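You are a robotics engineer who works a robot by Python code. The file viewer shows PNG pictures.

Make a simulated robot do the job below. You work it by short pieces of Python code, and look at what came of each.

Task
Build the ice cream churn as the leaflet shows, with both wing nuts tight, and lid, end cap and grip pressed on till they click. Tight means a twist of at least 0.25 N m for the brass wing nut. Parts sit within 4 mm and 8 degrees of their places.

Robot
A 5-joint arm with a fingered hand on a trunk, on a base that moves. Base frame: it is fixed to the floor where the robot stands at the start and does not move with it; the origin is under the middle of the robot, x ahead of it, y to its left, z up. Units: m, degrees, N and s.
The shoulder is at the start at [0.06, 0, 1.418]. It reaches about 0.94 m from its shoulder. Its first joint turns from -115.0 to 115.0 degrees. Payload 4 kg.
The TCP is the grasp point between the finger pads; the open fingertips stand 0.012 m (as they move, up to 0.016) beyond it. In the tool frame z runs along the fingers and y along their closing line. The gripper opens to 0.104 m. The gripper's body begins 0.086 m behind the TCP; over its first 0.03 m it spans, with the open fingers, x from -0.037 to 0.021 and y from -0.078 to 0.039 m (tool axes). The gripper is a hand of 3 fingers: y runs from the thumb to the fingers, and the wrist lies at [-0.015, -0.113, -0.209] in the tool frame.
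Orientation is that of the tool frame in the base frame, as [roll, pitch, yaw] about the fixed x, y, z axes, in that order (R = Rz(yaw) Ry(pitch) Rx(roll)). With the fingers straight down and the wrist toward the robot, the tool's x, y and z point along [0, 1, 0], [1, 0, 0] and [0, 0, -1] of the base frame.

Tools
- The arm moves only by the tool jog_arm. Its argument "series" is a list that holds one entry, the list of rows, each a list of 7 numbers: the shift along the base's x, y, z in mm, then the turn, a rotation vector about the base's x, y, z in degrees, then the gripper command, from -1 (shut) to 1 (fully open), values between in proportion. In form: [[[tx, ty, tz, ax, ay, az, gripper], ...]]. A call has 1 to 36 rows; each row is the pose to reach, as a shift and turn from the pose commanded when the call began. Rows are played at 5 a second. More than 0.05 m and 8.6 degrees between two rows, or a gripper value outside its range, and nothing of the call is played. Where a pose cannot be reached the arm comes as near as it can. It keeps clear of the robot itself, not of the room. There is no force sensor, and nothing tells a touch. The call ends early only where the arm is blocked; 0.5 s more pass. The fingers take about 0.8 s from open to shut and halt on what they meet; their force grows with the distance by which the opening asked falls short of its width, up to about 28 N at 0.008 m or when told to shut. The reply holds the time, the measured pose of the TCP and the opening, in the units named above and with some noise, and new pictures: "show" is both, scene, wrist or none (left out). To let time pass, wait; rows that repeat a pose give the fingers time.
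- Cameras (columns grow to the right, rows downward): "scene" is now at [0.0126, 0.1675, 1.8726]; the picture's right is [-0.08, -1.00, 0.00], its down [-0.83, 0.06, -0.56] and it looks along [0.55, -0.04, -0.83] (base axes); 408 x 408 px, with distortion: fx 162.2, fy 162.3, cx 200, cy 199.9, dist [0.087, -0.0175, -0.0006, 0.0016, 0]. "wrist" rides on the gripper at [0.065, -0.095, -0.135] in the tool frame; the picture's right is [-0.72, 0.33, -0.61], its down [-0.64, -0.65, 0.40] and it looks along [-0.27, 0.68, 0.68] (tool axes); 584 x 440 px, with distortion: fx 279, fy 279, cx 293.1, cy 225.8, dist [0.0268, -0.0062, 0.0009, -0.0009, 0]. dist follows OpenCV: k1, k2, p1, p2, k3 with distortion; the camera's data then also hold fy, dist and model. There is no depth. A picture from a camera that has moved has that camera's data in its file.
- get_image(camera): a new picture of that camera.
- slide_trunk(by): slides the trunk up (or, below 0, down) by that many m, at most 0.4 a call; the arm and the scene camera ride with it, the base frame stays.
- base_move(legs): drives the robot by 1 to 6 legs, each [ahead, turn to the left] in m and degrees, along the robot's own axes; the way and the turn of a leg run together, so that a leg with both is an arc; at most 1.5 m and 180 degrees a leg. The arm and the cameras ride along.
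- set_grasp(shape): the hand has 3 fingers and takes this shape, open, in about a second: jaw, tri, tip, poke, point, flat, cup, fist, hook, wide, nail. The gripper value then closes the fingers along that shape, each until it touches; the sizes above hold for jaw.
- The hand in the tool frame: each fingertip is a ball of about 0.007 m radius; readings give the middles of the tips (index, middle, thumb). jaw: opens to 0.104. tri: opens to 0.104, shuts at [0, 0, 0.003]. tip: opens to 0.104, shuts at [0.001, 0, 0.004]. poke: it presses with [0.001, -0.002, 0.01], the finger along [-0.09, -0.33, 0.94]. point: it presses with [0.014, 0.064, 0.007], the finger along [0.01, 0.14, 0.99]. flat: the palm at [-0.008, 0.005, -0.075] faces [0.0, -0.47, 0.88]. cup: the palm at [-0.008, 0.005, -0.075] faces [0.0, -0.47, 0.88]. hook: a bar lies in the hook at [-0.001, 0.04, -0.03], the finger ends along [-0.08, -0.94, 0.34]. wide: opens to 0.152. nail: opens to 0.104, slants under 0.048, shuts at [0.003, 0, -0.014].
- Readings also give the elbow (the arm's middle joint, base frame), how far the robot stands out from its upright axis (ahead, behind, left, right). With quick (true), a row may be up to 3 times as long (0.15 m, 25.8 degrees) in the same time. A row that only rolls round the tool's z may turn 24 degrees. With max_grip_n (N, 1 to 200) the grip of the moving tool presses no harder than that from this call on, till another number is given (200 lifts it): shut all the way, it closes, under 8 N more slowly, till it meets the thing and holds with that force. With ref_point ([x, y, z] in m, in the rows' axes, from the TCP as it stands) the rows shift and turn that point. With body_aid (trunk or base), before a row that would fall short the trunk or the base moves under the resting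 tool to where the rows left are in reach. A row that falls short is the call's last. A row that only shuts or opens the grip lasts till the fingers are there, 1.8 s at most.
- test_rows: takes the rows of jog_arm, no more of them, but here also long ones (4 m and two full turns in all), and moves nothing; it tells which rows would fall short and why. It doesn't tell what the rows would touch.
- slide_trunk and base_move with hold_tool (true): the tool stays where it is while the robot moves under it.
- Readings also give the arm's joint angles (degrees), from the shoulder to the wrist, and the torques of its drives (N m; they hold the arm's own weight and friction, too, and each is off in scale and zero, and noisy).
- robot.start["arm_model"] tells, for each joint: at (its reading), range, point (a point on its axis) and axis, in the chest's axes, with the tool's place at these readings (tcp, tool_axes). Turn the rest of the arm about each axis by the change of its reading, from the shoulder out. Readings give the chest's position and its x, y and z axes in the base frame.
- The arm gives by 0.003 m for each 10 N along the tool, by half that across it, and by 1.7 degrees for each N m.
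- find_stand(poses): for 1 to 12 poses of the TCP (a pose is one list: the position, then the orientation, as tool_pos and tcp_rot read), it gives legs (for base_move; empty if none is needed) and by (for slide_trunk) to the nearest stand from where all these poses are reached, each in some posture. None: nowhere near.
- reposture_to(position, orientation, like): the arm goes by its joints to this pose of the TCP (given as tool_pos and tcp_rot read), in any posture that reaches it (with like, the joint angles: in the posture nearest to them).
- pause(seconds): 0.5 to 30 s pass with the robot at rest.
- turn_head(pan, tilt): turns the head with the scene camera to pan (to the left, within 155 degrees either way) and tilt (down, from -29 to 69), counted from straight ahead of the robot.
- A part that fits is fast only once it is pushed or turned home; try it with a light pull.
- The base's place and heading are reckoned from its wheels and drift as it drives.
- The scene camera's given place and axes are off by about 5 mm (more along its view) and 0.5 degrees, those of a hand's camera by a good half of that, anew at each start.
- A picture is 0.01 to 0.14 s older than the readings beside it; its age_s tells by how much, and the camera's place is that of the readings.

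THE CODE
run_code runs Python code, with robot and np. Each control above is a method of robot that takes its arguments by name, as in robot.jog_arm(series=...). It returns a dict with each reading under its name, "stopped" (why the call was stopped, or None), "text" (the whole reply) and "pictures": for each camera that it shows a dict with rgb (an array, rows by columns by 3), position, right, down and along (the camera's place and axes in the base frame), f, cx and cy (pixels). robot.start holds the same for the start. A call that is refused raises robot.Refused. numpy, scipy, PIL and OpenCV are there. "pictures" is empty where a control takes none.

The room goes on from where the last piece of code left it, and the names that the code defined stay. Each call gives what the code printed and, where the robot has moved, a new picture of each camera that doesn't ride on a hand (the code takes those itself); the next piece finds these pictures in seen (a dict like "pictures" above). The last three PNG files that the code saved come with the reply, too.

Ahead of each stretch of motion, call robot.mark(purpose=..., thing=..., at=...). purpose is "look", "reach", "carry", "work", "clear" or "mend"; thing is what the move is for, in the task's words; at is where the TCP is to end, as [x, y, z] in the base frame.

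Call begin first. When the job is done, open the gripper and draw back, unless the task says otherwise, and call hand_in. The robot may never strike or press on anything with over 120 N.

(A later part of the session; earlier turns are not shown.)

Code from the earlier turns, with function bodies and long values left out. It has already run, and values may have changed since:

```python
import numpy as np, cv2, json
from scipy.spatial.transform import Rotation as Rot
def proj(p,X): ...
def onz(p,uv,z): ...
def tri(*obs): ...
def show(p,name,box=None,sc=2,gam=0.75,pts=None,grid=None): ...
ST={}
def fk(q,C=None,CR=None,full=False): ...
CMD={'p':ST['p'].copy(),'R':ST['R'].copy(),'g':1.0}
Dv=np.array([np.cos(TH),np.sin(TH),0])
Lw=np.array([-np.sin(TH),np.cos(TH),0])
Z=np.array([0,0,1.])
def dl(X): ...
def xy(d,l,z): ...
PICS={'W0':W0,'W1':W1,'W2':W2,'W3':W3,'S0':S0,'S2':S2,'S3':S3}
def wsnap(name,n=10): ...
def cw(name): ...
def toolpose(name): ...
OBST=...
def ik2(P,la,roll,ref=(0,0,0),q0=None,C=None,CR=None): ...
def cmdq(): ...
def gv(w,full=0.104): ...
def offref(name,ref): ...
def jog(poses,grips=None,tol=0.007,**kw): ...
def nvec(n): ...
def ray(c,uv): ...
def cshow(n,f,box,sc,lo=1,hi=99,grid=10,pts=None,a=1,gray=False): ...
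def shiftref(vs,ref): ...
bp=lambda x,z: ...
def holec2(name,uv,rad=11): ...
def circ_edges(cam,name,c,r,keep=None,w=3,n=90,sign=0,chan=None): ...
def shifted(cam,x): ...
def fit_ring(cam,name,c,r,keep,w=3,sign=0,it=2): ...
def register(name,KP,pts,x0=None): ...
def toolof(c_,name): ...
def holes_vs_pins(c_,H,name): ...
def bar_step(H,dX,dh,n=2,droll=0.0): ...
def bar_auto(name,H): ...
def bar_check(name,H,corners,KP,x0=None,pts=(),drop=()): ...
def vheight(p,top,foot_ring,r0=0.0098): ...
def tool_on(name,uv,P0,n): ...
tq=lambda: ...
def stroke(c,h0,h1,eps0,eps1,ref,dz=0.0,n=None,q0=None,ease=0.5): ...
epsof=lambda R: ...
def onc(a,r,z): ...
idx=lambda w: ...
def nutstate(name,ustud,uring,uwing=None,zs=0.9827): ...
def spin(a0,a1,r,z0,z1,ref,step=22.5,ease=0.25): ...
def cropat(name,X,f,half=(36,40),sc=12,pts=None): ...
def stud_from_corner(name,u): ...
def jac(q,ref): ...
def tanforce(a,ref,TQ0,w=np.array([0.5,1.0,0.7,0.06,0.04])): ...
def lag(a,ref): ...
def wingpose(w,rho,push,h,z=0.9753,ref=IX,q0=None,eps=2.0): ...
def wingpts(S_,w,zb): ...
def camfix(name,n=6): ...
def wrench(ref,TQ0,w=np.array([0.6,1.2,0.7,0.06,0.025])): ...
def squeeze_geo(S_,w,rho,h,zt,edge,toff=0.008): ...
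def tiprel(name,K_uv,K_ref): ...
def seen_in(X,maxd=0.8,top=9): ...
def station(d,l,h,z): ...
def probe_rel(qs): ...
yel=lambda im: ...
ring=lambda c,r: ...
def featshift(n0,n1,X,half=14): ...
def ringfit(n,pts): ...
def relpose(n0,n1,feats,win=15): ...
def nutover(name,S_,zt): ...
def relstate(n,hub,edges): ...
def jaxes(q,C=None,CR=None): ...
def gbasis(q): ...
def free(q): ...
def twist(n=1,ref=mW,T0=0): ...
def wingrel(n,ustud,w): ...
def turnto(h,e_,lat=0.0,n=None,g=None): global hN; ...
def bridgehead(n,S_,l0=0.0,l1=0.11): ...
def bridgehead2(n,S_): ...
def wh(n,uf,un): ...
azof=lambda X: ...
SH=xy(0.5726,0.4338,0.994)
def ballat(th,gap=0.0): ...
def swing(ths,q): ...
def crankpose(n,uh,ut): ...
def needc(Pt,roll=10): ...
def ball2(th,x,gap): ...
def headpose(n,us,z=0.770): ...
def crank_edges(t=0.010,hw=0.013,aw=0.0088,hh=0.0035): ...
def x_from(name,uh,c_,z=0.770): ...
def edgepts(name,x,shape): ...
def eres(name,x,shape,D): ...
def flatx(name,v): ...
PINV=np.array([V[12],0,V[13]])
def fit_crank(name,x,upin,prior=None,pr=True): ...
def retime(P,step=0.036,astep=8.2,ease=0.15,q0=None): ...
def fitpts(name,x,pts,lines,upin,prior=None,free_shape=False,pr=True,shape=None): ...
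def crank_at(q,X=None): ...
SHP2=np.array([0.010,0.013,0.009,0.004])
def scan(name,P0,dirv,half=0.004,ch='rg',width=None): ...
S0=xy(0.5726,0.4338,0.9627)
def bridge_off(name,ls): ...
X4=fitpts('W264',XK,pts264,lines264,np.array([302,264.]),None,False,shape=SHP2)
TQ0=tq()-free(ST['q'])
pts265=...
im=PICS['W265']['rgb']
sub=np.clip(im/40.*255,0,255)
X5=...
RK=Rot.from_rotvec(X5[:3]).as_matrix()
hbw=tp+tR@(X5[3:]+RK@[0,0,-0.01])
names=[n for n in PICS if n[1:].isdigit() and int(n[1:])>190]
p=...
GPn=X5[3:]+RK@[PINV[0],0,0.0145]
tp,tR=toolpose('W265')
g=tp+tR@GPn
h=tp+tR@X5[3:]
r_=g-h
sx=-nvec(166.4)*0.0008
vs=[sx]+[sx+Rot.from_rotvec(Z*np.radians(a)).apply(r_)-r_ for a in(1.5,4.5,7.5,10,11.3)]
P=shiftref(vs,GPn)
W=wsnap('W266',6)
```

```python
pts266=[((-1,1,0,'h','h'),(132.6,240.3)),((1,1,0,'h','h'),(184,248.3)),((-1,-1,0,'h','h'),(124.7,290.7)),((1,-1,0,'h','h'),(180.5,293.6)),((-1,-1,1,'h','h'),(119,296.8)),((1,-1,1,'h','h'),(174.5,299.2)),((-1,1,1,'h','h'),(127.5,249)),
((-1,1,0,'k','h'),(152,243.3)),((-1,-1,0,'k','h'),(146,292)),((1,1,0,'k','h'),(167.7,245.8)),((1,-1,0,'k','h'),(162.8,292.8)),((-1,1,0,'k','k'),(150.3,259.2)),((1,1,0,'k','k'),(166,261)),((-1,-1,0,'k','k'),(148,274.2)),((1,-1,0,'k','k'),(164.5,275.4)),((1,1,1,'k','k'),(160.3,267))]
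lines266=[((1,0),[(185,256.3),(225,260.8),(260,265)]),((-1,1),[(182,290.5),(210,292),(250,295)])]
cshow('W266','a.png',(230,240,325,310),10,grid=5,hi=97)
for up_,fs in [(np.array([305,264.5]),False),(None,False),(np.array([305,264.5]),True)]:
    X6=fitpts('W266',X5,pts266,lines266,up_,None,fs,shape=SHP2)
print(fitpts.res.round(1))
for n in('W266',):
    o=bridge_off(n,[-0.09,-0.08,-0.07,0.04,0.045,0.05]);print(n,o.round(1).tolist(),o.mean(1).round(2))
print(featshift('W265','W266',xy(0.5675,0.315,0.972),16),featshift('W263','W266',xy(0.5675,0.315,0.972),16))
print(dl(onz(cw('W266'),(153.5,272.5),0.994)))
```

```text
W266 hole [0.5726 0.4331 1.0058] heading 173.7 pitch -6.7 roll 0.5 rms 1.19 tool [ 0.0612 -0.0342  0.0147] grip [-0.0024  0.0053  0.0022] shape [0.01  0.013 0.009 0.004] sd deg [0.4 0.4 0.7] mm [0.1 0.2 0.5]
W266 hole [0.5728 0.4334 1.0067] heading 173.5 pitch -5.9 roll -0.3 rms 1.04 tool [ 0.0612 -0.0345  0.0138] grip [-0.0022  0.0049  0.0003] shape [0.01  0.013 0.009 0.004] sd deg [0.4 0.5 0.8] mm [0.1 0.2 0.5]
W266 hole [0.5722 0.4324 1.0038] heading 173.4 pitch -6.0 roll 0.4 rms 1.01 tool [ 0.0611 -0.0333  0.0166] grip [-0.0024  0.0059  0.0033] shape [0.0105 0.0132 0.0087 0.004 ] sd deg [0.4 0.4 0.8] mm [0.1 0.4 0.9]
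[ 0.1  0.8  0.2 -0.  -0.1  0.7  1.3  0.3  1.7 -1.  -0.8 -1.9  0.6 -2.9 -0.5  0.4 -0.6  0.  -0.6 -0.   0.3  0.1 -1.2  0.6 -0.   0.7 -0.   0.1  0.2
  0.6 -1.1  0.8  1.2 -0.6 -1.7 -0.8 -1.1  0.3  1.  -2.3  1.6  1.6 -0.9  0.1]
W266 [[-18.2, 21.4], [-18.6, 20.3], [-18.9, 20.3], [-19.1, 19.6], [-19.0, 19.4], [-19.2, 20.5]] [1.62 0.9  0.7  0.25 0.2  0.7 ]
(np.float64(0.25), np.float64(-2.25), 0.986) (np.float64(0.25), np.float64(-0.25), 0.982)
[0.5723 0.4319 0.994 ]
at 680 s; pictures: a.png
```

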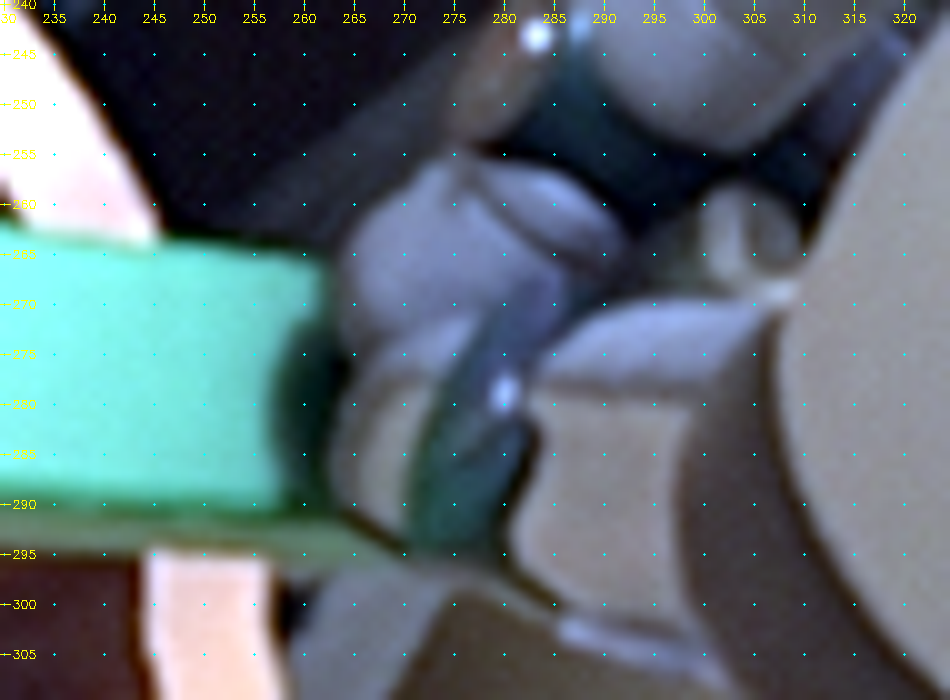

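```python
X6=fitpts('W266',X5,pts266,lines266,np.array([304,264.]),None,False,shape=SHP2)
RK=Rot.from_rotvec(X6[:3]).as_matrix();HB=X6[3:]+RK@[0,0,-0.010]
P=shiftref([Lw*0.001+Z*0.0005,Lw*0.002-Dv*0.0002+Z*0.0003,Lw*0.0025-Dv*0.0003-Z*0.0003],HB)
jog(P)
W=wsnap('W267',6);print(W['tips'].round(4).tolist(),(tq()-free(ST['q'])-TQ0).round(2))
cshow('W267','b.png',(105,215,200,310),10,grid=5)
im=PICS['W267']['rgb'];sub=np.clip(im/120.*255,0,255);show(sub,'c.png',(140,250,174,282),sc=26,gam=0.6,grid=2)
```

```text
W266 hole [0.5726 0.433  1.0056] heading 173.7 pitch -6.8 roll 0.4 rms 1.23 tool [ 0.0612 -0.0341  0.0149] grip [-0.0023  0.0055  0.0025] shape [0.01  0.013 0.009 0.004] sd deg [0.4 0.4 0.7] mm [0.1 0.2 0.5]
t 681.2 dl [0.5024 0.4469 1.0132] err [-0.5  1.   1.2] [-0.2 -0.3 -0.1] w 0.0 q [ -73.4   47.5  100.6   67.3 -171.3] tq [  0.23 -15.81  -4.29   0.32  -0.01] zc 1.3029
W267 vs cmd: read [-0.5  1.   1.2] [-0.15 -0.27 -0.06] cam [-2.   1.6  0.9] [-0.17 -0.08  0.05] fk [-0.5  1.4  0.6] [-0.09 -0.23 -0.07]
[[0.0062, 0.0024, 0.002], [-0.011, 0.0074, 0.0042], [0.0001, -0.0046, 0.0021]] [ 0.1   0.05  0.38 -0.03  0.  ]
at 681 s; pictures: scene, b.png, c.png
```

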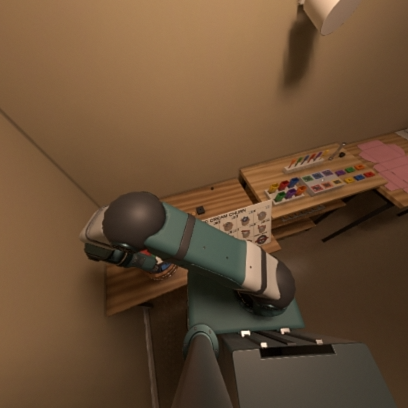

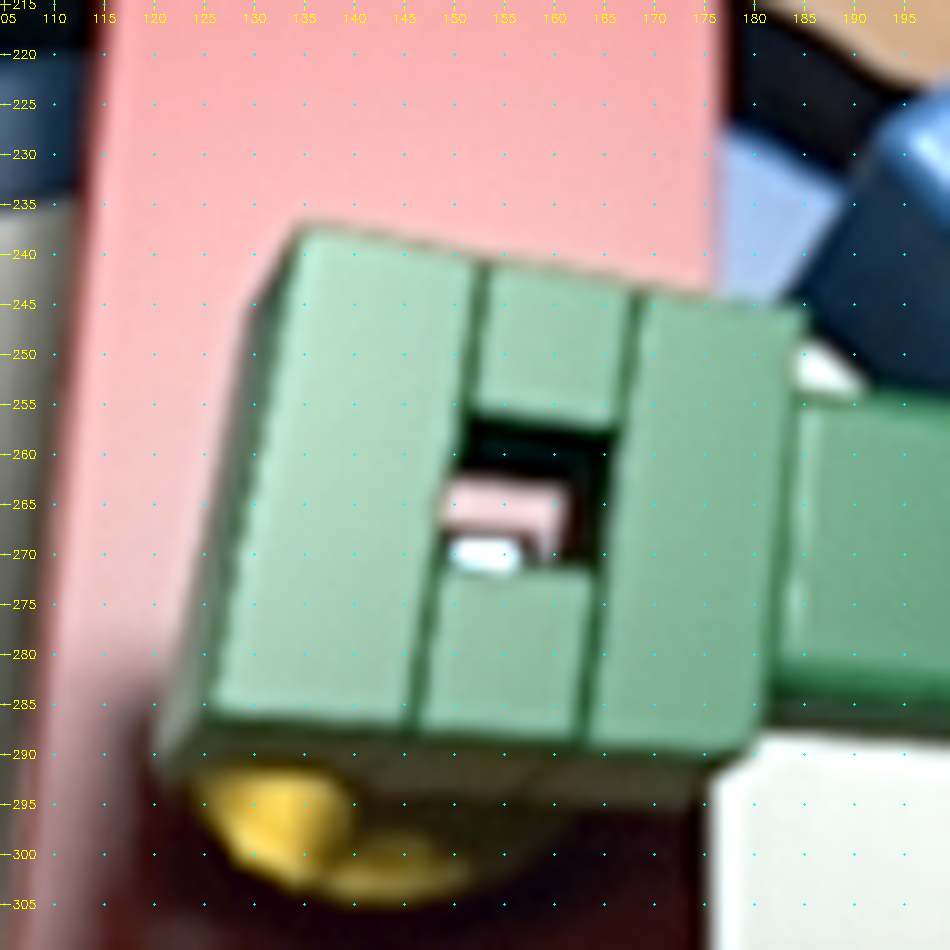

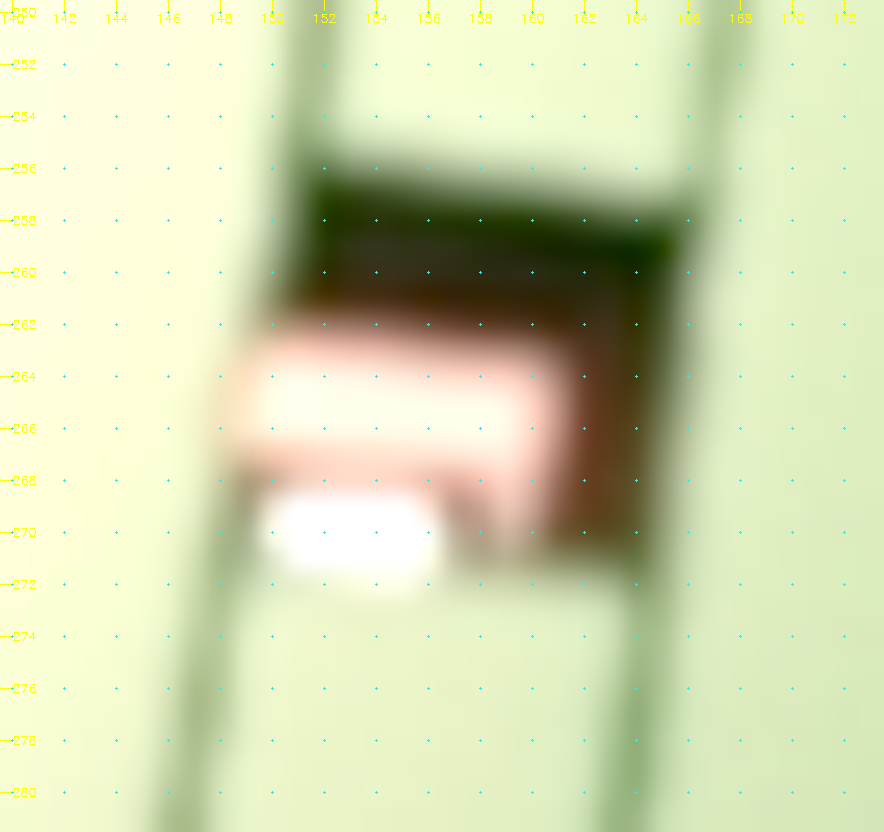

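```python
P=shiftref([Lw*0.0015-Z*0.0005,Lw*0.002-Z*0.002,Lw*0.002-Z*0.0035],HB)
jog(P)
W=wsnap('W268',6);print(W['tips'].round(4).tolist(),(tq()-free(ST['q'])-TQ0).round(2))
cshow('W268','b.png',(105,215,200,310),10,grid=5)
cshow('W268','a.png',(110,205,330,345),5)
```

```text
t 682.6 dl [0.5029 0.4483 1.0082] err [-0.1  0.4 -0.3] [-0.2 -0.2 -0.2] w 0.0 q [ -73.5   48.2  100.2   67.1 -171.2] tq [  0.85 -16.39  -4.6    0.31  -0.07] zc 1.3029
W268 vs cmd: read [-0.1  0.4 -0.3] [-0.21 -0.19 -0.22] cam [-0.2  0.3 -0.4] [-0.08 -0.19 -0.11] fk [-0.9  0.7 -0.2] [-0.2  -0.19 -0.2 ]
[[0.0062, 0.0024, 0.002], [-0.011, 0.0074, 0.0042], [0.0001, -0.0046, 0.0021]] [ 0.72 -0.44  0.04 -0.04 -0.06]
at 683 s; pictures: scene, b.png, a.png
```

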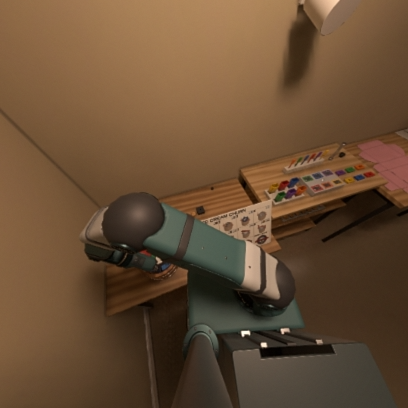

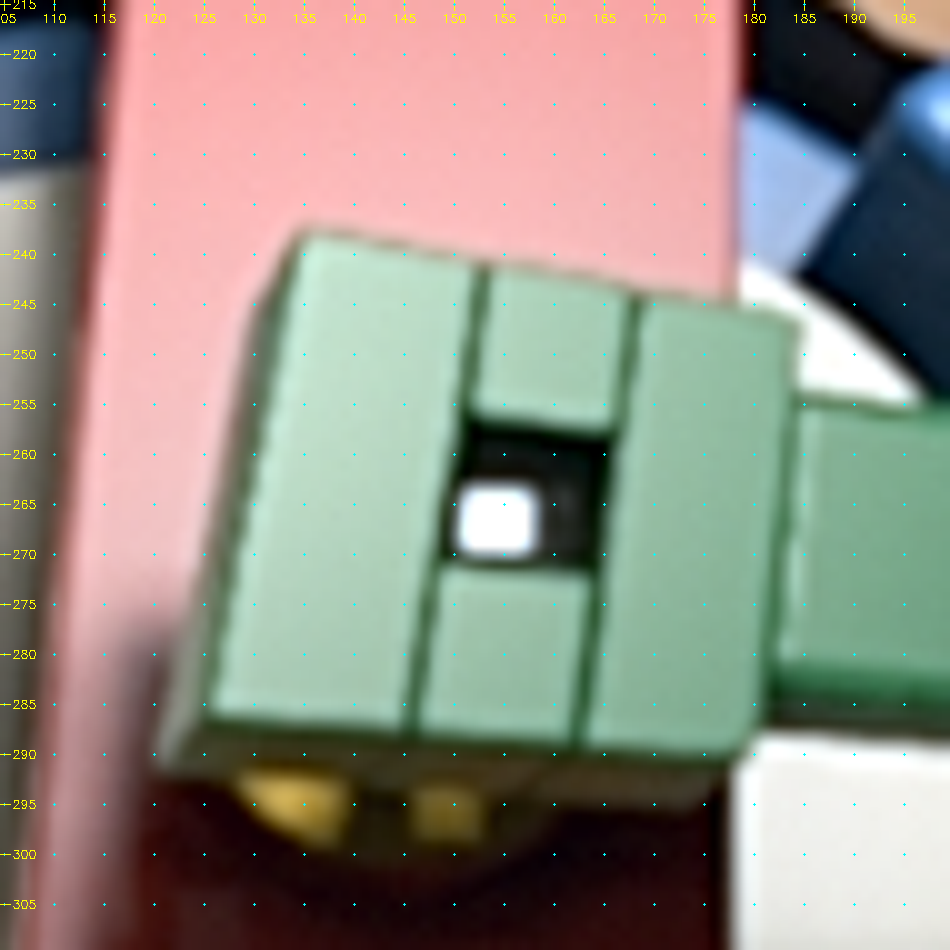

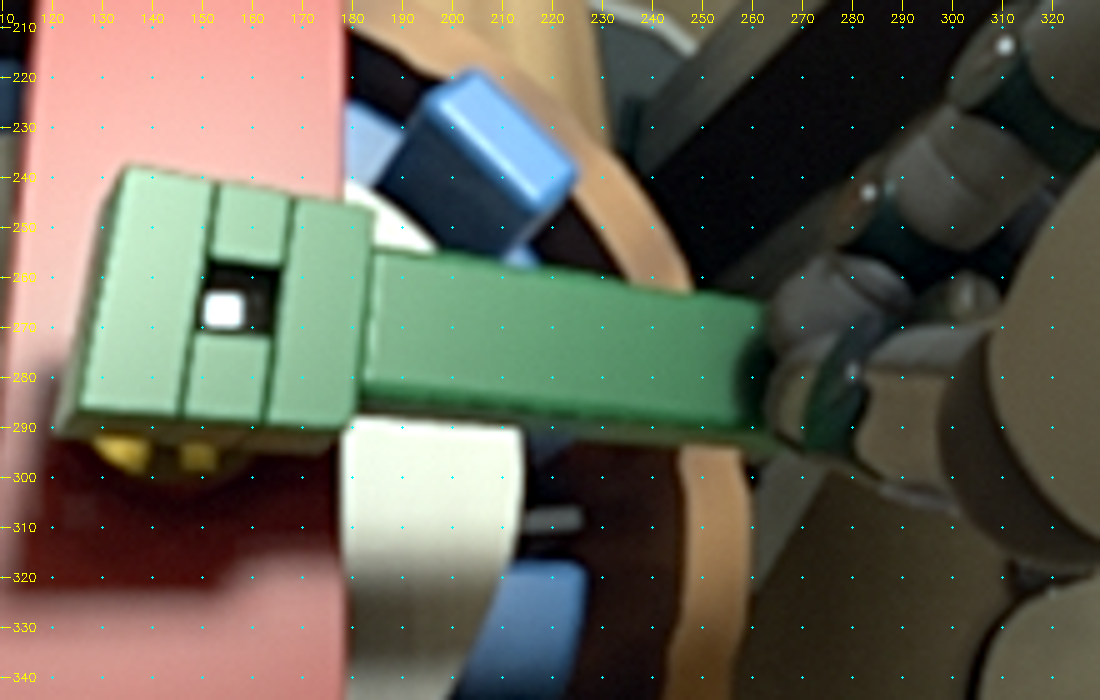

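```python
robot.mark(purpose='carry',thing='crank',at=(CMD['p']-Z*0.02).tolist())
P=shiftref([-Lw*0.0005+Dv*0.0001-Z*0.002,-Lw*0.0007+Dv*0.0002-Z*0.005,-Lw*0.0007+Dv*0.0003-Z*0.008,-Lw*0.0007+Dv*0.0003-Z*0.011],HB)
jog(P)
W=wsnap('W269',6);print(W['tips'].round(4).tolist(),(tq()-free(ST['q'])-TQ0).round(2))
cshow('W269','b.png',(105,215,200,310),10,grid=5)
cshow('W269','a.png',(110,205,330,345),5)
```

```text
t 684.0 dl [0.5022 0.4487 0.9965] err [-0.8  1.7 -1. ] [-0.2 -0.3 -0.1] w 0.0 q [ -73.4   49.6   99.7   66.1 -171.3] tq [  1.14 -16.31  -4.96   0.1    0.01] zc 1.3029
W269 vs cmd: read [-0.8  1.7 -1. ] [-0.15 -0.27 -0.12] cam [-0.5  1.3  0. ] [-0.15 -0.23 -0.07] fk [-0.5  1.5  0.4] [-0.1  -0.24 -0.11]
[[0.0062, 0.0024, 0.002], [-0.011, 0.0074, 0.0042], [0.0006, -0.0039, 0.0021]] [ 1.01 -0.23 -0.41 -0.25  0.02]
at 684 s; pictures: scene, b.png, a.png
```

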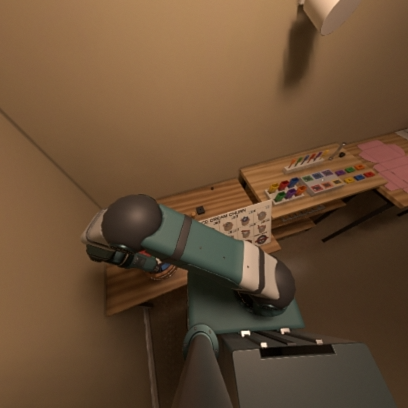

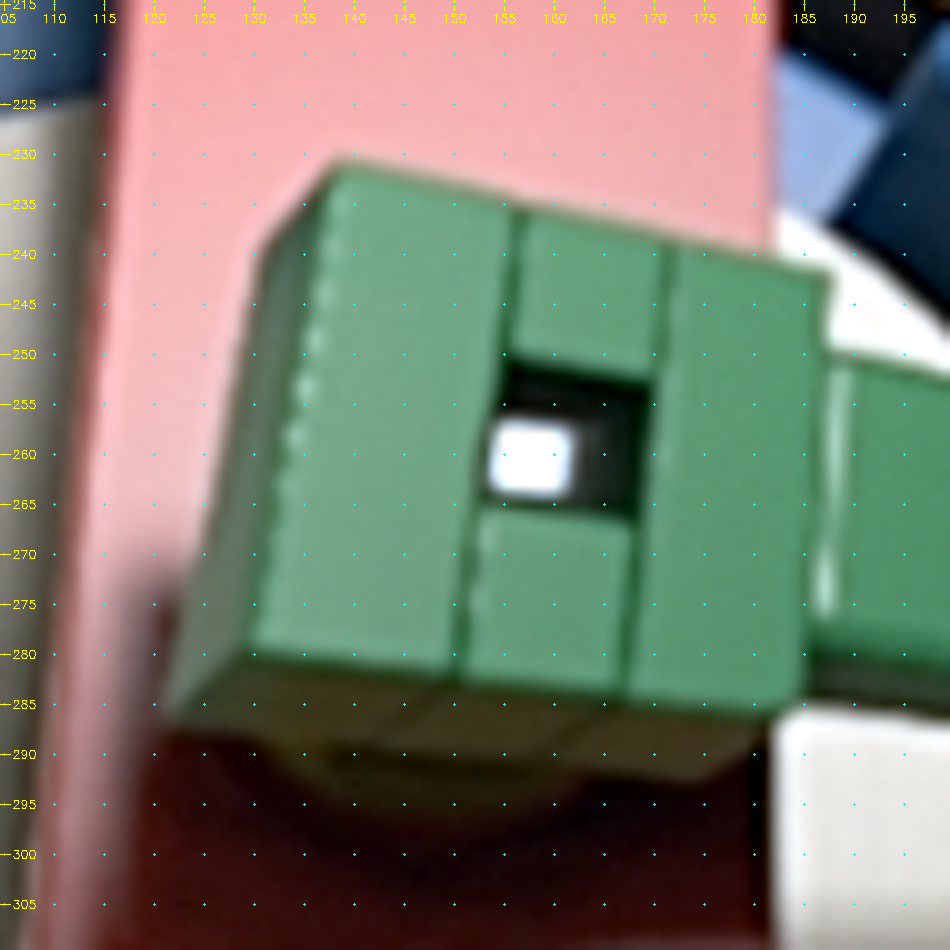

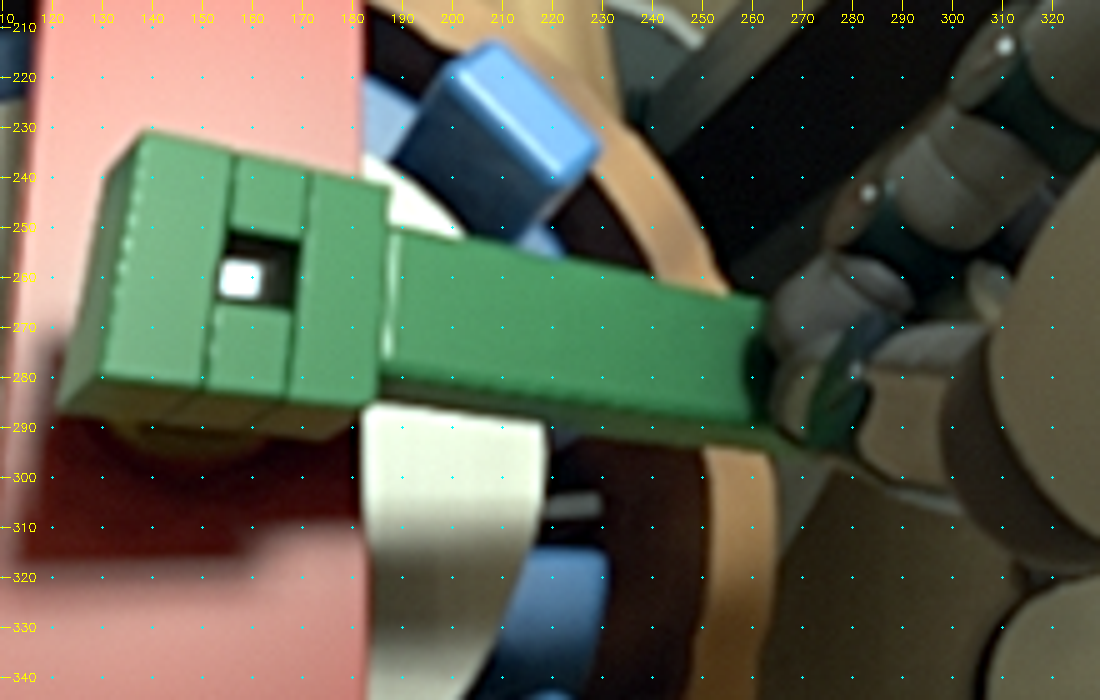

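```python
pts269=[((-1,1,0,'h','h'),(138,229.7)),((1,1,0,'h','h'),(188,241.8)),((-1,-1,0,'h','h'),(129.3,279.5)),((1,-1,0,'h','h'),(185,286.3)),((-1,-1,1,'h','h'),(121,286.5)),((1,-1,1,'h','h'),(175.5,292.8)),((-1,1,1,'h','h'),(130.5,239.5)),
((-1,1,0,'k','h'),(156.7,234.3)),((-1,-1,0,'k','h'),(150.3,282)),((1,1,0,'k','h'),(171.5,238)),((1,-1,0,'k','h'),(167,284.3)),((-1,1,0,'k','k'),(154.8,249.7)),((1,1,0,'k','k'),(170,252.7)),((-1,-1,0,'k','k'),(152.3,264.8)),((1,-1,0,'k','k'),(168.5,267))]
lines269=[((1,0),[(189,249.3),(225,257),(260,264.3)]),((-1,1),[(186,285.5),(215,289),(255,294)])]
X9=fitpts('W269',X6,pts269,lines269,None,np.array([-0.0024,0.0058,0.003]),False,shape=SHP2)
X9b=fitpts('W269',X6,pts269,lines269,None,None,False,shape=SHP2)
print('shaft top',dl(onz(cw('W269'),(157.7,260.5),0.994)),dl(onz(cw('W268'),(154.5,266.5),0.994)),dl(onz(cw('W267'),(153.1,271.7),0.994)))
print(dl(tri([cw('W263'),cw('W268'),cw('W269')],[(143.3,303),(154.5,266.5),(157.7,260.5)])[0]) if False else '')
pts268=[(a,(u[0]+{-1:1.2,1:0.2}[a[0]]*(a[1]>0)+0.3,u[1]+{-1:-3.7,1:-2.9}[a[0]])) for a,u in pts266]
X8=fitpts('W268',X6,pts268,[((1,0),[(185,254),(225,259.3),(260,264.5)]),((-1,1),[(182,288),(210,290.3),(250,294)])],None,np.array([-0.0024,0.0058,0.003]),False,shape=SHP2)
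x=twist(1,GPn)
```

```text
W269 hole [0.5721 0.435  0.9966] heading 171.9 pitch -11.4 roll -2.9 rms 0.92 tool [ 0.0626 -0.0321  0.0075] grip [-0.0024  0.0064  0.0011] shape [0.01  0.013 0.009 0.004] sd deg [0.4 0.4 0.7] mm [0.1 0.2 0.5]
W269 hole [0.5721 0.435  0.9966] heading 171.9 pitch -11.4 roll -2.9 rms 0.95 tool [ 0.0626 -0.0321  0.0075] grip [-0.0024  0.0064  0.001 ] shape [0.01  0.013 0.009 0.004] sd deg [0.4 0.4 0.7] mm [0.1 0.2 0.5]
shaft top [0.5734 0.435  0.994 ] [0.5733 0.4343 0.994 ] [0.5711 0.4346 0.994 ]

W268 hole [0.573  0.4357 1.0015] heading 172.7 pitch -6.6 roll -0.0 rms 1.19 tool [ 0.062  -0.0332  0.013 ] grip [-0.0021  0.0052  0.0003] shape [0.01  0.013 0.009 0.004] sd deg [0.4 0.4 0.8] mm [0.1 0.2 0.5]
   dtq [ 0.76 -0.01 -0.63 -0.22  0.07] F [ 2.1 -0.1 -0.1] twist 0.032 +- 0.051
at 684 s; pictures: none, as the robot has not moved
```

```python
def yawed(X,deg):
    R_=Rot.from_rotvec(X[:3]);pin=R_.apply([PINV[0],0,0])+X[3:];R2=R_*Rot.from_rotvec([0,0,np.radians(deg)]);return np.r_[R2.as_rotvec(),pin-R2.apply([PINV[0],0,0])]
hm_=lambda X:X[3:]+Rot.from_rotvec(X[:3]).apply([0,0,-0.005])
sc=[onz(cw(n),u,0.994)-offref(n,hm_(X8)) for n,u in(('W268',(154.5,266.5)),('W269',(157.7,260.5)))];print(dl(np.array(sc)))
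SC=np.mean(sc,0)
for dlt in(5,6,7):
    Xf=yawed(X8,dlt);q,e=ik2(np.r_[SC[:2],0.9905],-37.5,-171.9,hm_(Xf),cmdq());print(dlt,q.round(1),crank_at(q,Xf),dl(fk(q)[0]-CMD['p']))
print('now natural',crank_at(cmdq(),X8))
```

```text
[[0.5736 0.4342 0.9942]
 [0.5742 0.4339 0.9937]]
5 [ -72.7   49.5   99.5   68.5 -171.9] (array([0.5734, 0.4343, 0.9955]), np.float64(177.6), array([-5.3,  2.2])) [-0.0005 -0.0065  0.006 ]
6 [ -72.6   49.4   99.7   68.4 -171.9] (array([0.5734, 0.4343, 0.9955]), np.float64(178.5), array([-5.3,  2.3])) [-0.0006 -0.0077  0.0061]
7 [ -72.5   49.3  100.    68.2 -171.9] (array([0.5734, 0.4343, 0.9955]), np.float64(179.4), array([-5.2,  2.4])) [-0.0006 -0.0089  0.0061]
now natural (array([0.5736, 0.4349, 0.9907]), np.float64(172.7), array([-6.4, -0. ]))
at 684 s; pictures: none, as the robot has not moved
```

```python
Xf=yawed(X8,5);HM=hm_(Xf);c0=CMD['p']+CMD['R']@HM;tg=np.r_[SC[:2],0.9905]
print(dl(tg-c0))
a=c0+Z*0.005-Dv*0.0004
def poses(L,ref):
    q=cmdq();o=[]
    for P_,la,ro in L: q,e=ik2(P_,la,ro,ref,q);assert e<3e-4;o.append(fk(q))
    poses.q=q;return o
P=poses([(c0+Z*0.003-Dv*0.0002,-35.8,-171.7),(a,-36.2,-171.8),((a+tg)/2,-36.8,-171.9),(tg-Lw*0.001,-37.3,-171.9),(tg-Lw*0.0032,-37.5,-171.9),(tg-Lw*0.0032,-37.5,-171.9),(tg-Lw*0.001,-37.5,-171.9),(tg,-37.5,-171.9)],HM)
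robot.mark(purpose='mend',thing='crank',at=P[-1][0].tolist())
jog(P)
W=wsnap('W270',6);print(W['tips'].round(4).tolist(),(tq()-free(ST['q'])-TQ0).round(2))
cshow('W270','b.png',(105,220,200,315),10,grid=5)
cshow('W270','a.png',(110,205,330,345),5)
```

```text
[-0.0008 -0.0073  0.0048]
t 686.0 dl [0.5029 0.4407 1.0019] err [-0.1 -0.1 -1.6] [-0.2 -0.3 -0.2] w 0.0 q [ -73.    49.5   99.6   68.3 -171.3] tq [  0.27 -15.94  -4.52   0.42  -0.02] zc 1.3029
W270 vs cmd: read [-0.1 -0.1 -1.6] [-0.21 -0.32 -0.16] cam [ 0.3  0.2 -1.5] [-0.15 -0.34 -0.14] fk [-1.   0.9 -0.5] [-0.19 -0.31 -0.18]
[[0.0062, 0.0024, 0.002], [-0.011, 0.0074, 0.0042], [0.0006, -0.0039, 0.0021]] [ 0.14  0.1   0.01  0.05 -0.01]
at 686 s; pictures: scene, b.png, a.png
```

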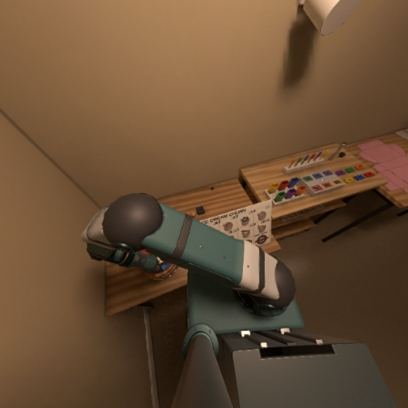

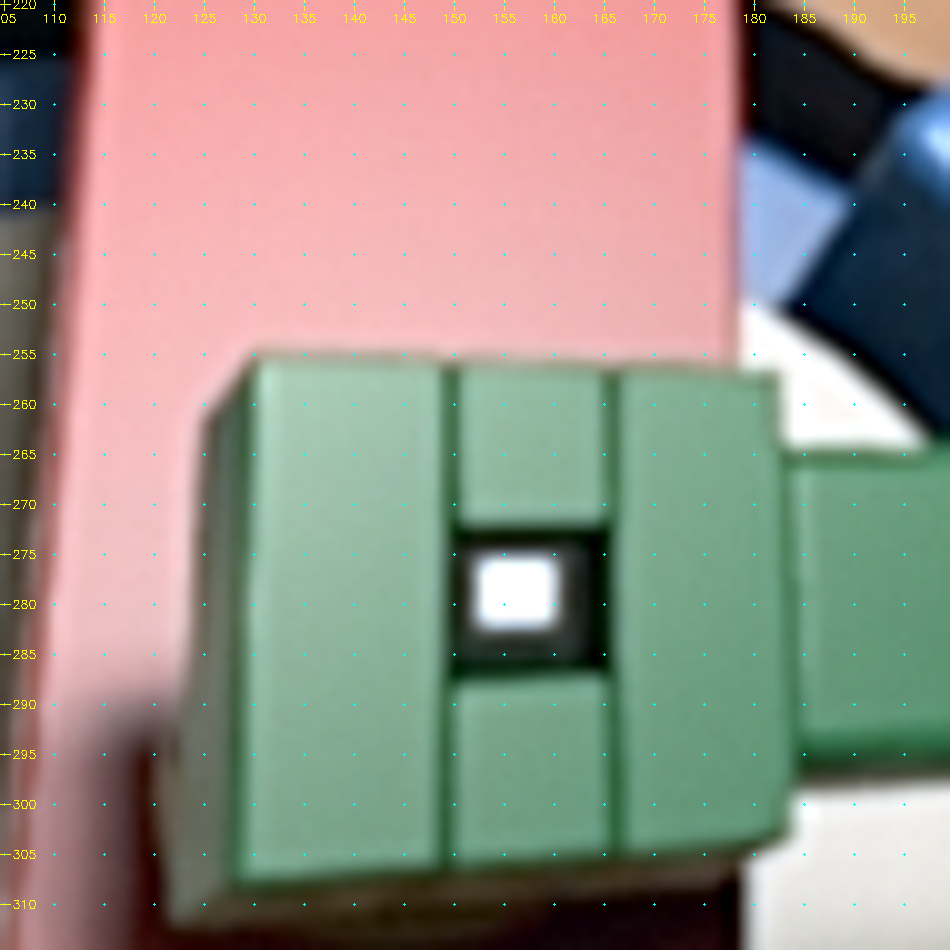

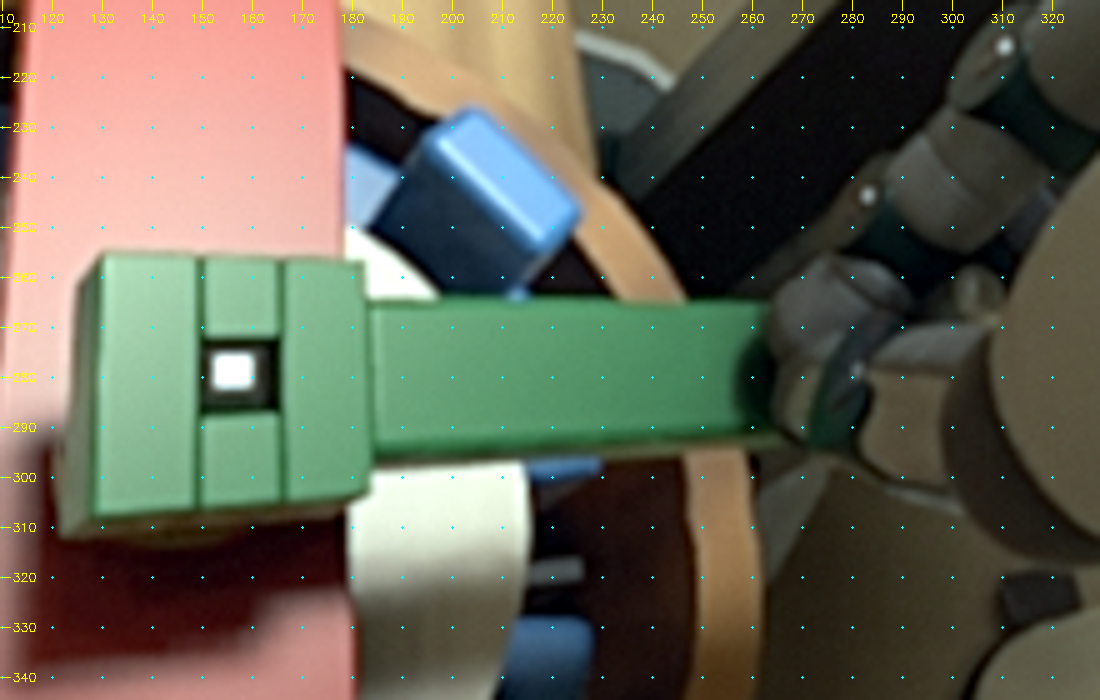

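```python
robot.mark(purpose='carry',thing='crank',at=(CMD['p']-Z*0.014).tolist())
P=shiftref([-Lw*0.0003-Z*0.001,-Lw*0.0004-Z*0.003,-Lw*0.0004-Z*0.0055,-Lw*0.0004-Z*0.008],HM)
jog(P)
W=wsnap('W271',6);print(W['tips'].round(4).tolist(),(tq()-free(ST['q'])-TQ0).round(2))
cshow('W271','b.png',(105,220,200,315),10,grid=5)
cshow('W271','a.png',(110,205,330,345),5)
```

```text
t 687.1 dl [0.503  0.4412 0.9965] err [0.2 0.7 1. ] [-0.2 -0.3 -0.1] w 0.0 q [ -72.8   50.4   99.2   67.8 -171.3] tq [  1.26 -16.01  -4.27   0.09  -0.06] zc 1.3029
W271 vs cmd: read [0.2 0.7 1. ] [-0.21 -0.32 -0.14] cam [-0.4  0.6  0.3] [-0.18 -0.2  -0.2 ] fk [0.  0.5 1.3] [-0.18 -0.32 -0.36]
[[0.0062, 0.0024, 0.002], [-0.011, 0.0074, 0.0042], [-0.0011, -0.0042, 0.0007]] [ 1.13  0.12  0.21 -0.28 -0.05]
at 687 s; pictures: scene, b.png, a.png
```

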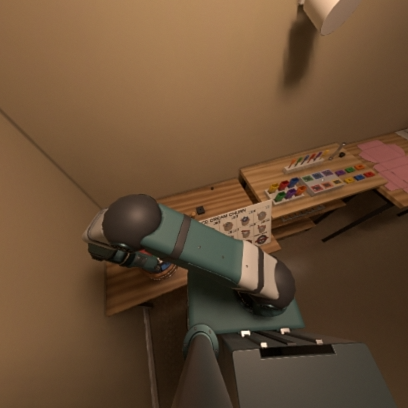

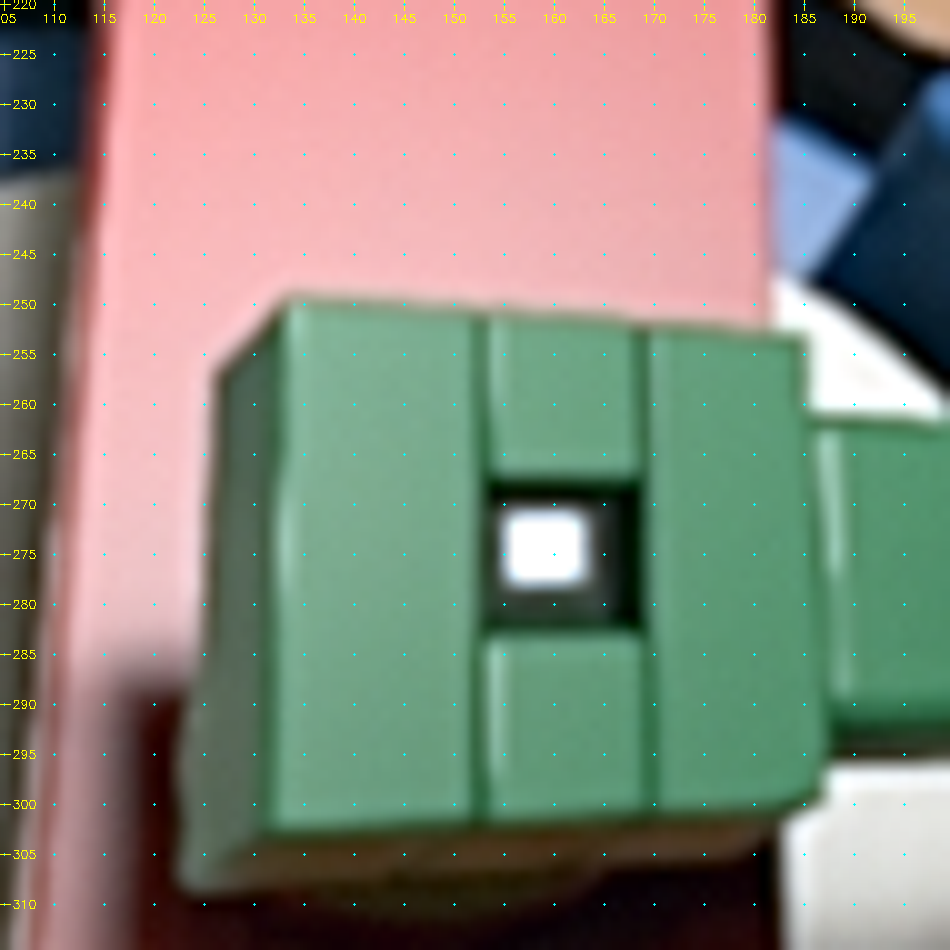

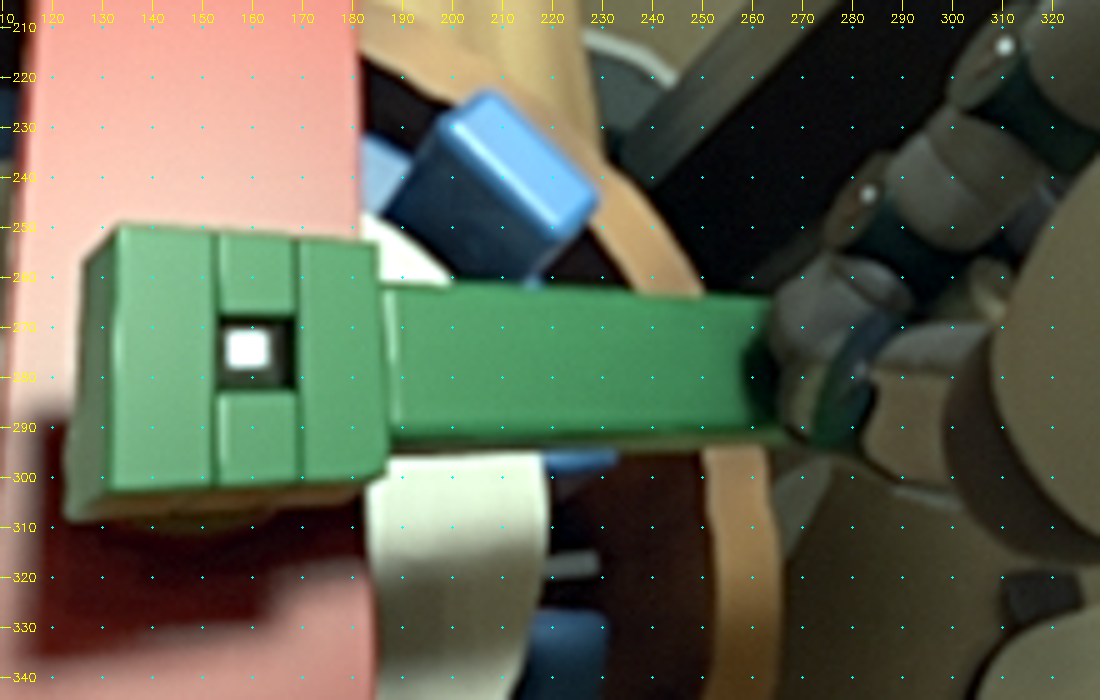

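```python
pts270=[((-1,1,0,'h','h'),(129.5,254.3)),((1,1,0,'h','h'),(182.7,256.3)),((-1,-1,0,'h','h'),(127.7,308)),((1,-1,0,'h','h'),(184.7,303.8)),((-1,-1,1,'h','h'),(121,312.7)),((-1,1,1,'h','h'),(124.7,261.5)),
((-1,1,0,'k','h'),(149.5,255.3)),((-1,-1,0,'k','h'),(149,306.5)),((1,1,0,'k','h'),(165.7,255.8)),((1,-1,0,'k','h'),(166.2,305.2)),((-1,1,0,'k','k'),(149.6,272)),((1,1,0,'k','k'),(165.8,272)),((-1,-1,0,'k','k'),(149.5,287.5)),((1,-1,0,'k','k'),(165.8,286.7))]
lines270=[((1,0),[(186,264.3),(225,264.3),(260,264.5)]),((-1,1),[(186,298.5),(215,296.7),(255,294.5)])]
X70=fitpts('W270',Xf,pts270,lines270,None,np.array([-0.0024,0.0058,0.002]),False,shape=SHP2)
pts271=[((-1,1,0,'h','h'),(133,248.7)),((1,1,0,'h','h'),(185.5,253)),((-1,-1,0,'h','h'),(131.3,302.7)),((1,-1,0,'h','h'),(187.7,300)),((-1,-1,1,'h','h'),(122.3,309.2)),((-1,1,1,'h','h'),(126,257)),
((-1,1,0,'k','h'),(152.7,250.5)),((-1,-1,0,'k','h'),(152.5,302)),((1,1,0,'k','h'),(168.7,251.8)),((1,-1,0,'k','h'),(169.7,301)),((-1,1,0,'k','k'),(153,267.2)),((1,1,0,'k','k'),(169,267.5)),((-1,-1,0,'k','k'),(152.8,283)),((1,-1,0,'k','k'),(169.3,282.7))]
lines271=[((1,0),[(188,260.7),(225,262.3),(260,263.8)]),((-1,1),[(186,295.7),(215,295),(255,294)])]
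X71=fitpts('W271',X70,pts271,lines271,None,np.array([-0.0024,0.0058,0.002]),False,shape=SHP2)
print(dl(onz(cw('W270'),(156.3,278.8),0.994)),dl(onz(cw('W271'),(159,274.5),0.994)))
x=twist(1,GPn)
print(OBST.keys())
```

```text
W270 hole [0.5733 0.436  0.9941] heading 179.7 pitch -6.2 roll 4.2 rms 0.90 tool [ 0.0571 -0.0398  0.0131] grip [-0.0021  0.0061  0.0013] shape [0.01  0.013 0.009 0.004] sd deg [0.2 0.7 0.8] mm [0.1 0.2 0.5]
W271 hole [0.5721 0.4353 0.9928] heading 179.4 pitch -9.7 roll 2.3 rms 1.12 tool [ 0.0575 -0.039   0.0081] grip [-0.0022  0.0072  0.0011] shape [0.01  0.013 0.009 0.004] sd deg [0.2 0.7 0.7] mm [0.1 0.2 0.5]
[0.574  0.4355 0.994 ] [0.5733 0.4352 0.994 ]
   dtq [ 0.88  0.34 -0.   -0.25 -0.  ] F [ 2.3 -1.  -1.4] twist -0.073 +- 0.053
dict_keys(['table', 'wall', 'leaflet', 'leafribs', 'bucket', 'can', 'studL', 'studR', 'lugs', 'block', 'grip', 'cabinet', 'pack3', 'pack1', 'pack2', 'pack4', 'shaft', 'spacerL', 'lid', 'spacerR', 'bridge', 'nutL', 'collar', 'crankB', 'nutR'])
at 687 s; pictures: none, as the robot has not moved
```

```python
P=shiftref([Z*0.003,Z*0.0058],HM)
P=P+[P[-1]]*5
robot.mark(purpose='clear',thing='crank',at=P[-1][0].tolist())
jog(P,[-1,-1,gv(0.003),gv(0.007),gv(0.012),gv(0.019),gv(0.026)])
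W=wsnap('W272',6);print(W['tips'].round(4).tolist(),(tq()-free(ST['q'])-TQ0).round(2))
cshow('W272','b.png',(105,220,200,325),9,grid=5)
cshow('W272','a.png',(100,205,340,345),5)
```

```text
t 689.7 dl [0.5014 0.4404 1.0019] err [-1.5  0.3  0.6] [-0.2 -0.4 -0.1] w 0.0245 q [ -72.9   49.7   99.6   68.1 -171.3] tq [  0.43 -15.99  -4.26   0.34  -0.05] zc 1.3029
W272 vs cmd: read [-1.5  0.3  0.6] [-0.15 -0.4  -0.12] cam [-0.2  0.5  1.2] [-0.19 -0.24 -0.1 ] fk [-0.8  0.5  0. ] [-0.18 -0.32 -0.26]
[[0.0057, 0.0199, 0.0039], [-0.0111, 0.0205, 0.0049], [-0.0014, -0.022, 0.0027]] [ 0.3   0.06  0.25 -0.03 -0.04]
at 690 s; pictures: scene, b.png, a.png
```

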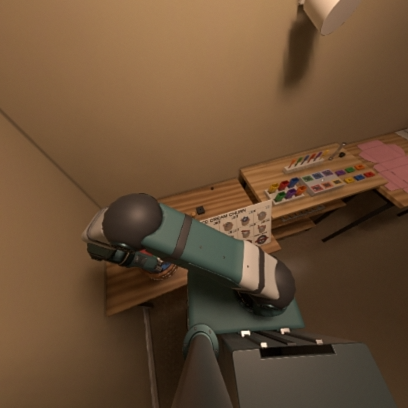

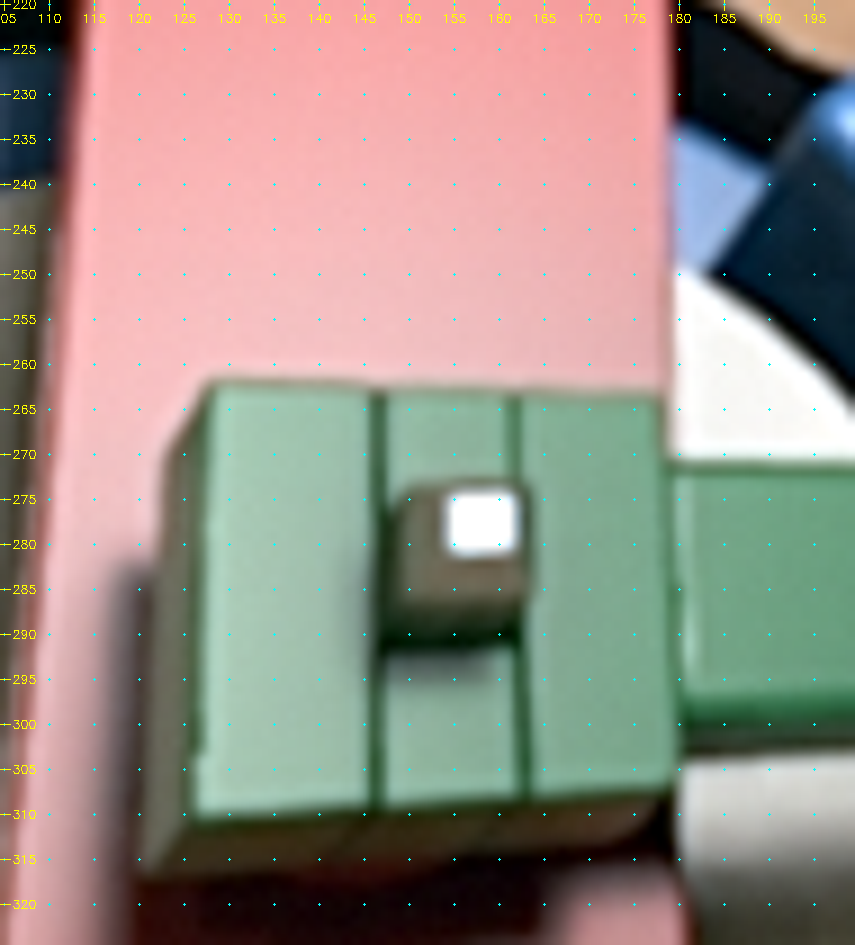

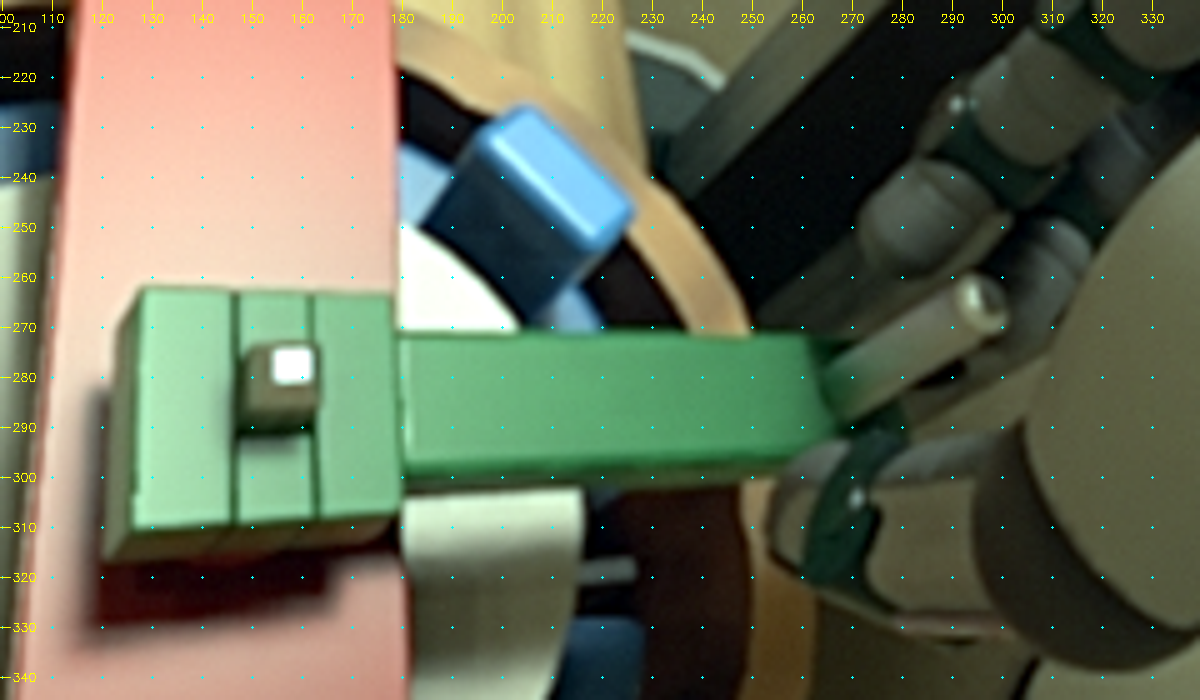

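```python
pts272=[((-1,1,0,'h','h'),(127.6,261.3)),((1,1,0,'h','h'),(178.5,263.2)),((-1,-1,0,'h','h'),(125.3,310.8)),((1,-1,0,'h','h'),(180.5,307)),((-1,-1,1,'h','h'),(119.7,317.5)),((1,-1,1,'h','h'),(173.5,313.2)),((-1,1,1,'h','h'),(122.5,270)),
((-1,1,0,'k','h'),(146.5,262)),((-1,-1,0,'k','h'),(146.3,309.5)),((1,1,0,'k','h'),(161.8,262.7)),((1,-1,0,'k','h'),(163,308.3)),((-1,-1,0,'k','k'),(146.5,291.8)),((1,-1,0,'k','k'),(162.5,291))]
lines272=[((1,0),[(182,270.7),(225,271),(260,271.5)]),((-1,1),[(182,304),(215,302.3),(250,300)])]
X72=fitpts('W272',X70,pts272,lines272,np.array([296,265.]),None,False,shape=SHP2)
X72b=fitpts('W272',X70,pts272,lines272,None,None,False,shape=SHP2)
p=cw('W272');print('shaft top',dl(onz(p,(158,277.5),0.994)))
tp,tR=toolpose('W272');Rw=tR@Rot.from_rotvec(X72[:3]).as_matrix();print('pin top',dl(tp+tR@X72[3:]+Rw@PINV))
# height from the hole's line of sight meeting the shaft's axis
o,d=ray(p,proj(p,tp+tR@X72b[3:]));s_=onz(p,(158,277.5),0.994);t_=((s_-o)[:2]@d[:2])/(d[:2]@d[:2]);print('hole by axis',dl(o+d*t_))
cshow('W272','a.png',(255,250,310,300),16,grid=5)
```

```text
W272 hole [0.5723 0.435  0.9837] heading 178.7 pitch -6.5 roll -1.8 rms 1.20 tool [ 0.0563 -0.0388  0.0239] grip [-0.003   0.0072  0.0126] shape [0.01  0.013 0.009 0.004] sd deg [0.2 0.6 0.7] mm [0.1 0.2 0.6]
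W272 hole [0.5725 0.4352 0.9846] heading 178.5 pitch -5.7 roll -2.6 rms 1.09 tool [ 0.0563 -0.0391  0.0231] grip [-0.0027  0.0069  0.0107] shape [0.01  0.013 0.009 0.004] sd deg [0.2 0.6 0.8] mm [0.1 0.2 0.6]
shaft top [0.5726 0.4345 0.994 ]
pin top [0.4943 0.4357 1.011 ]
hole by axis [0.5722 0.4348 0.983 ]
at 690 s; pictures: a.png
```

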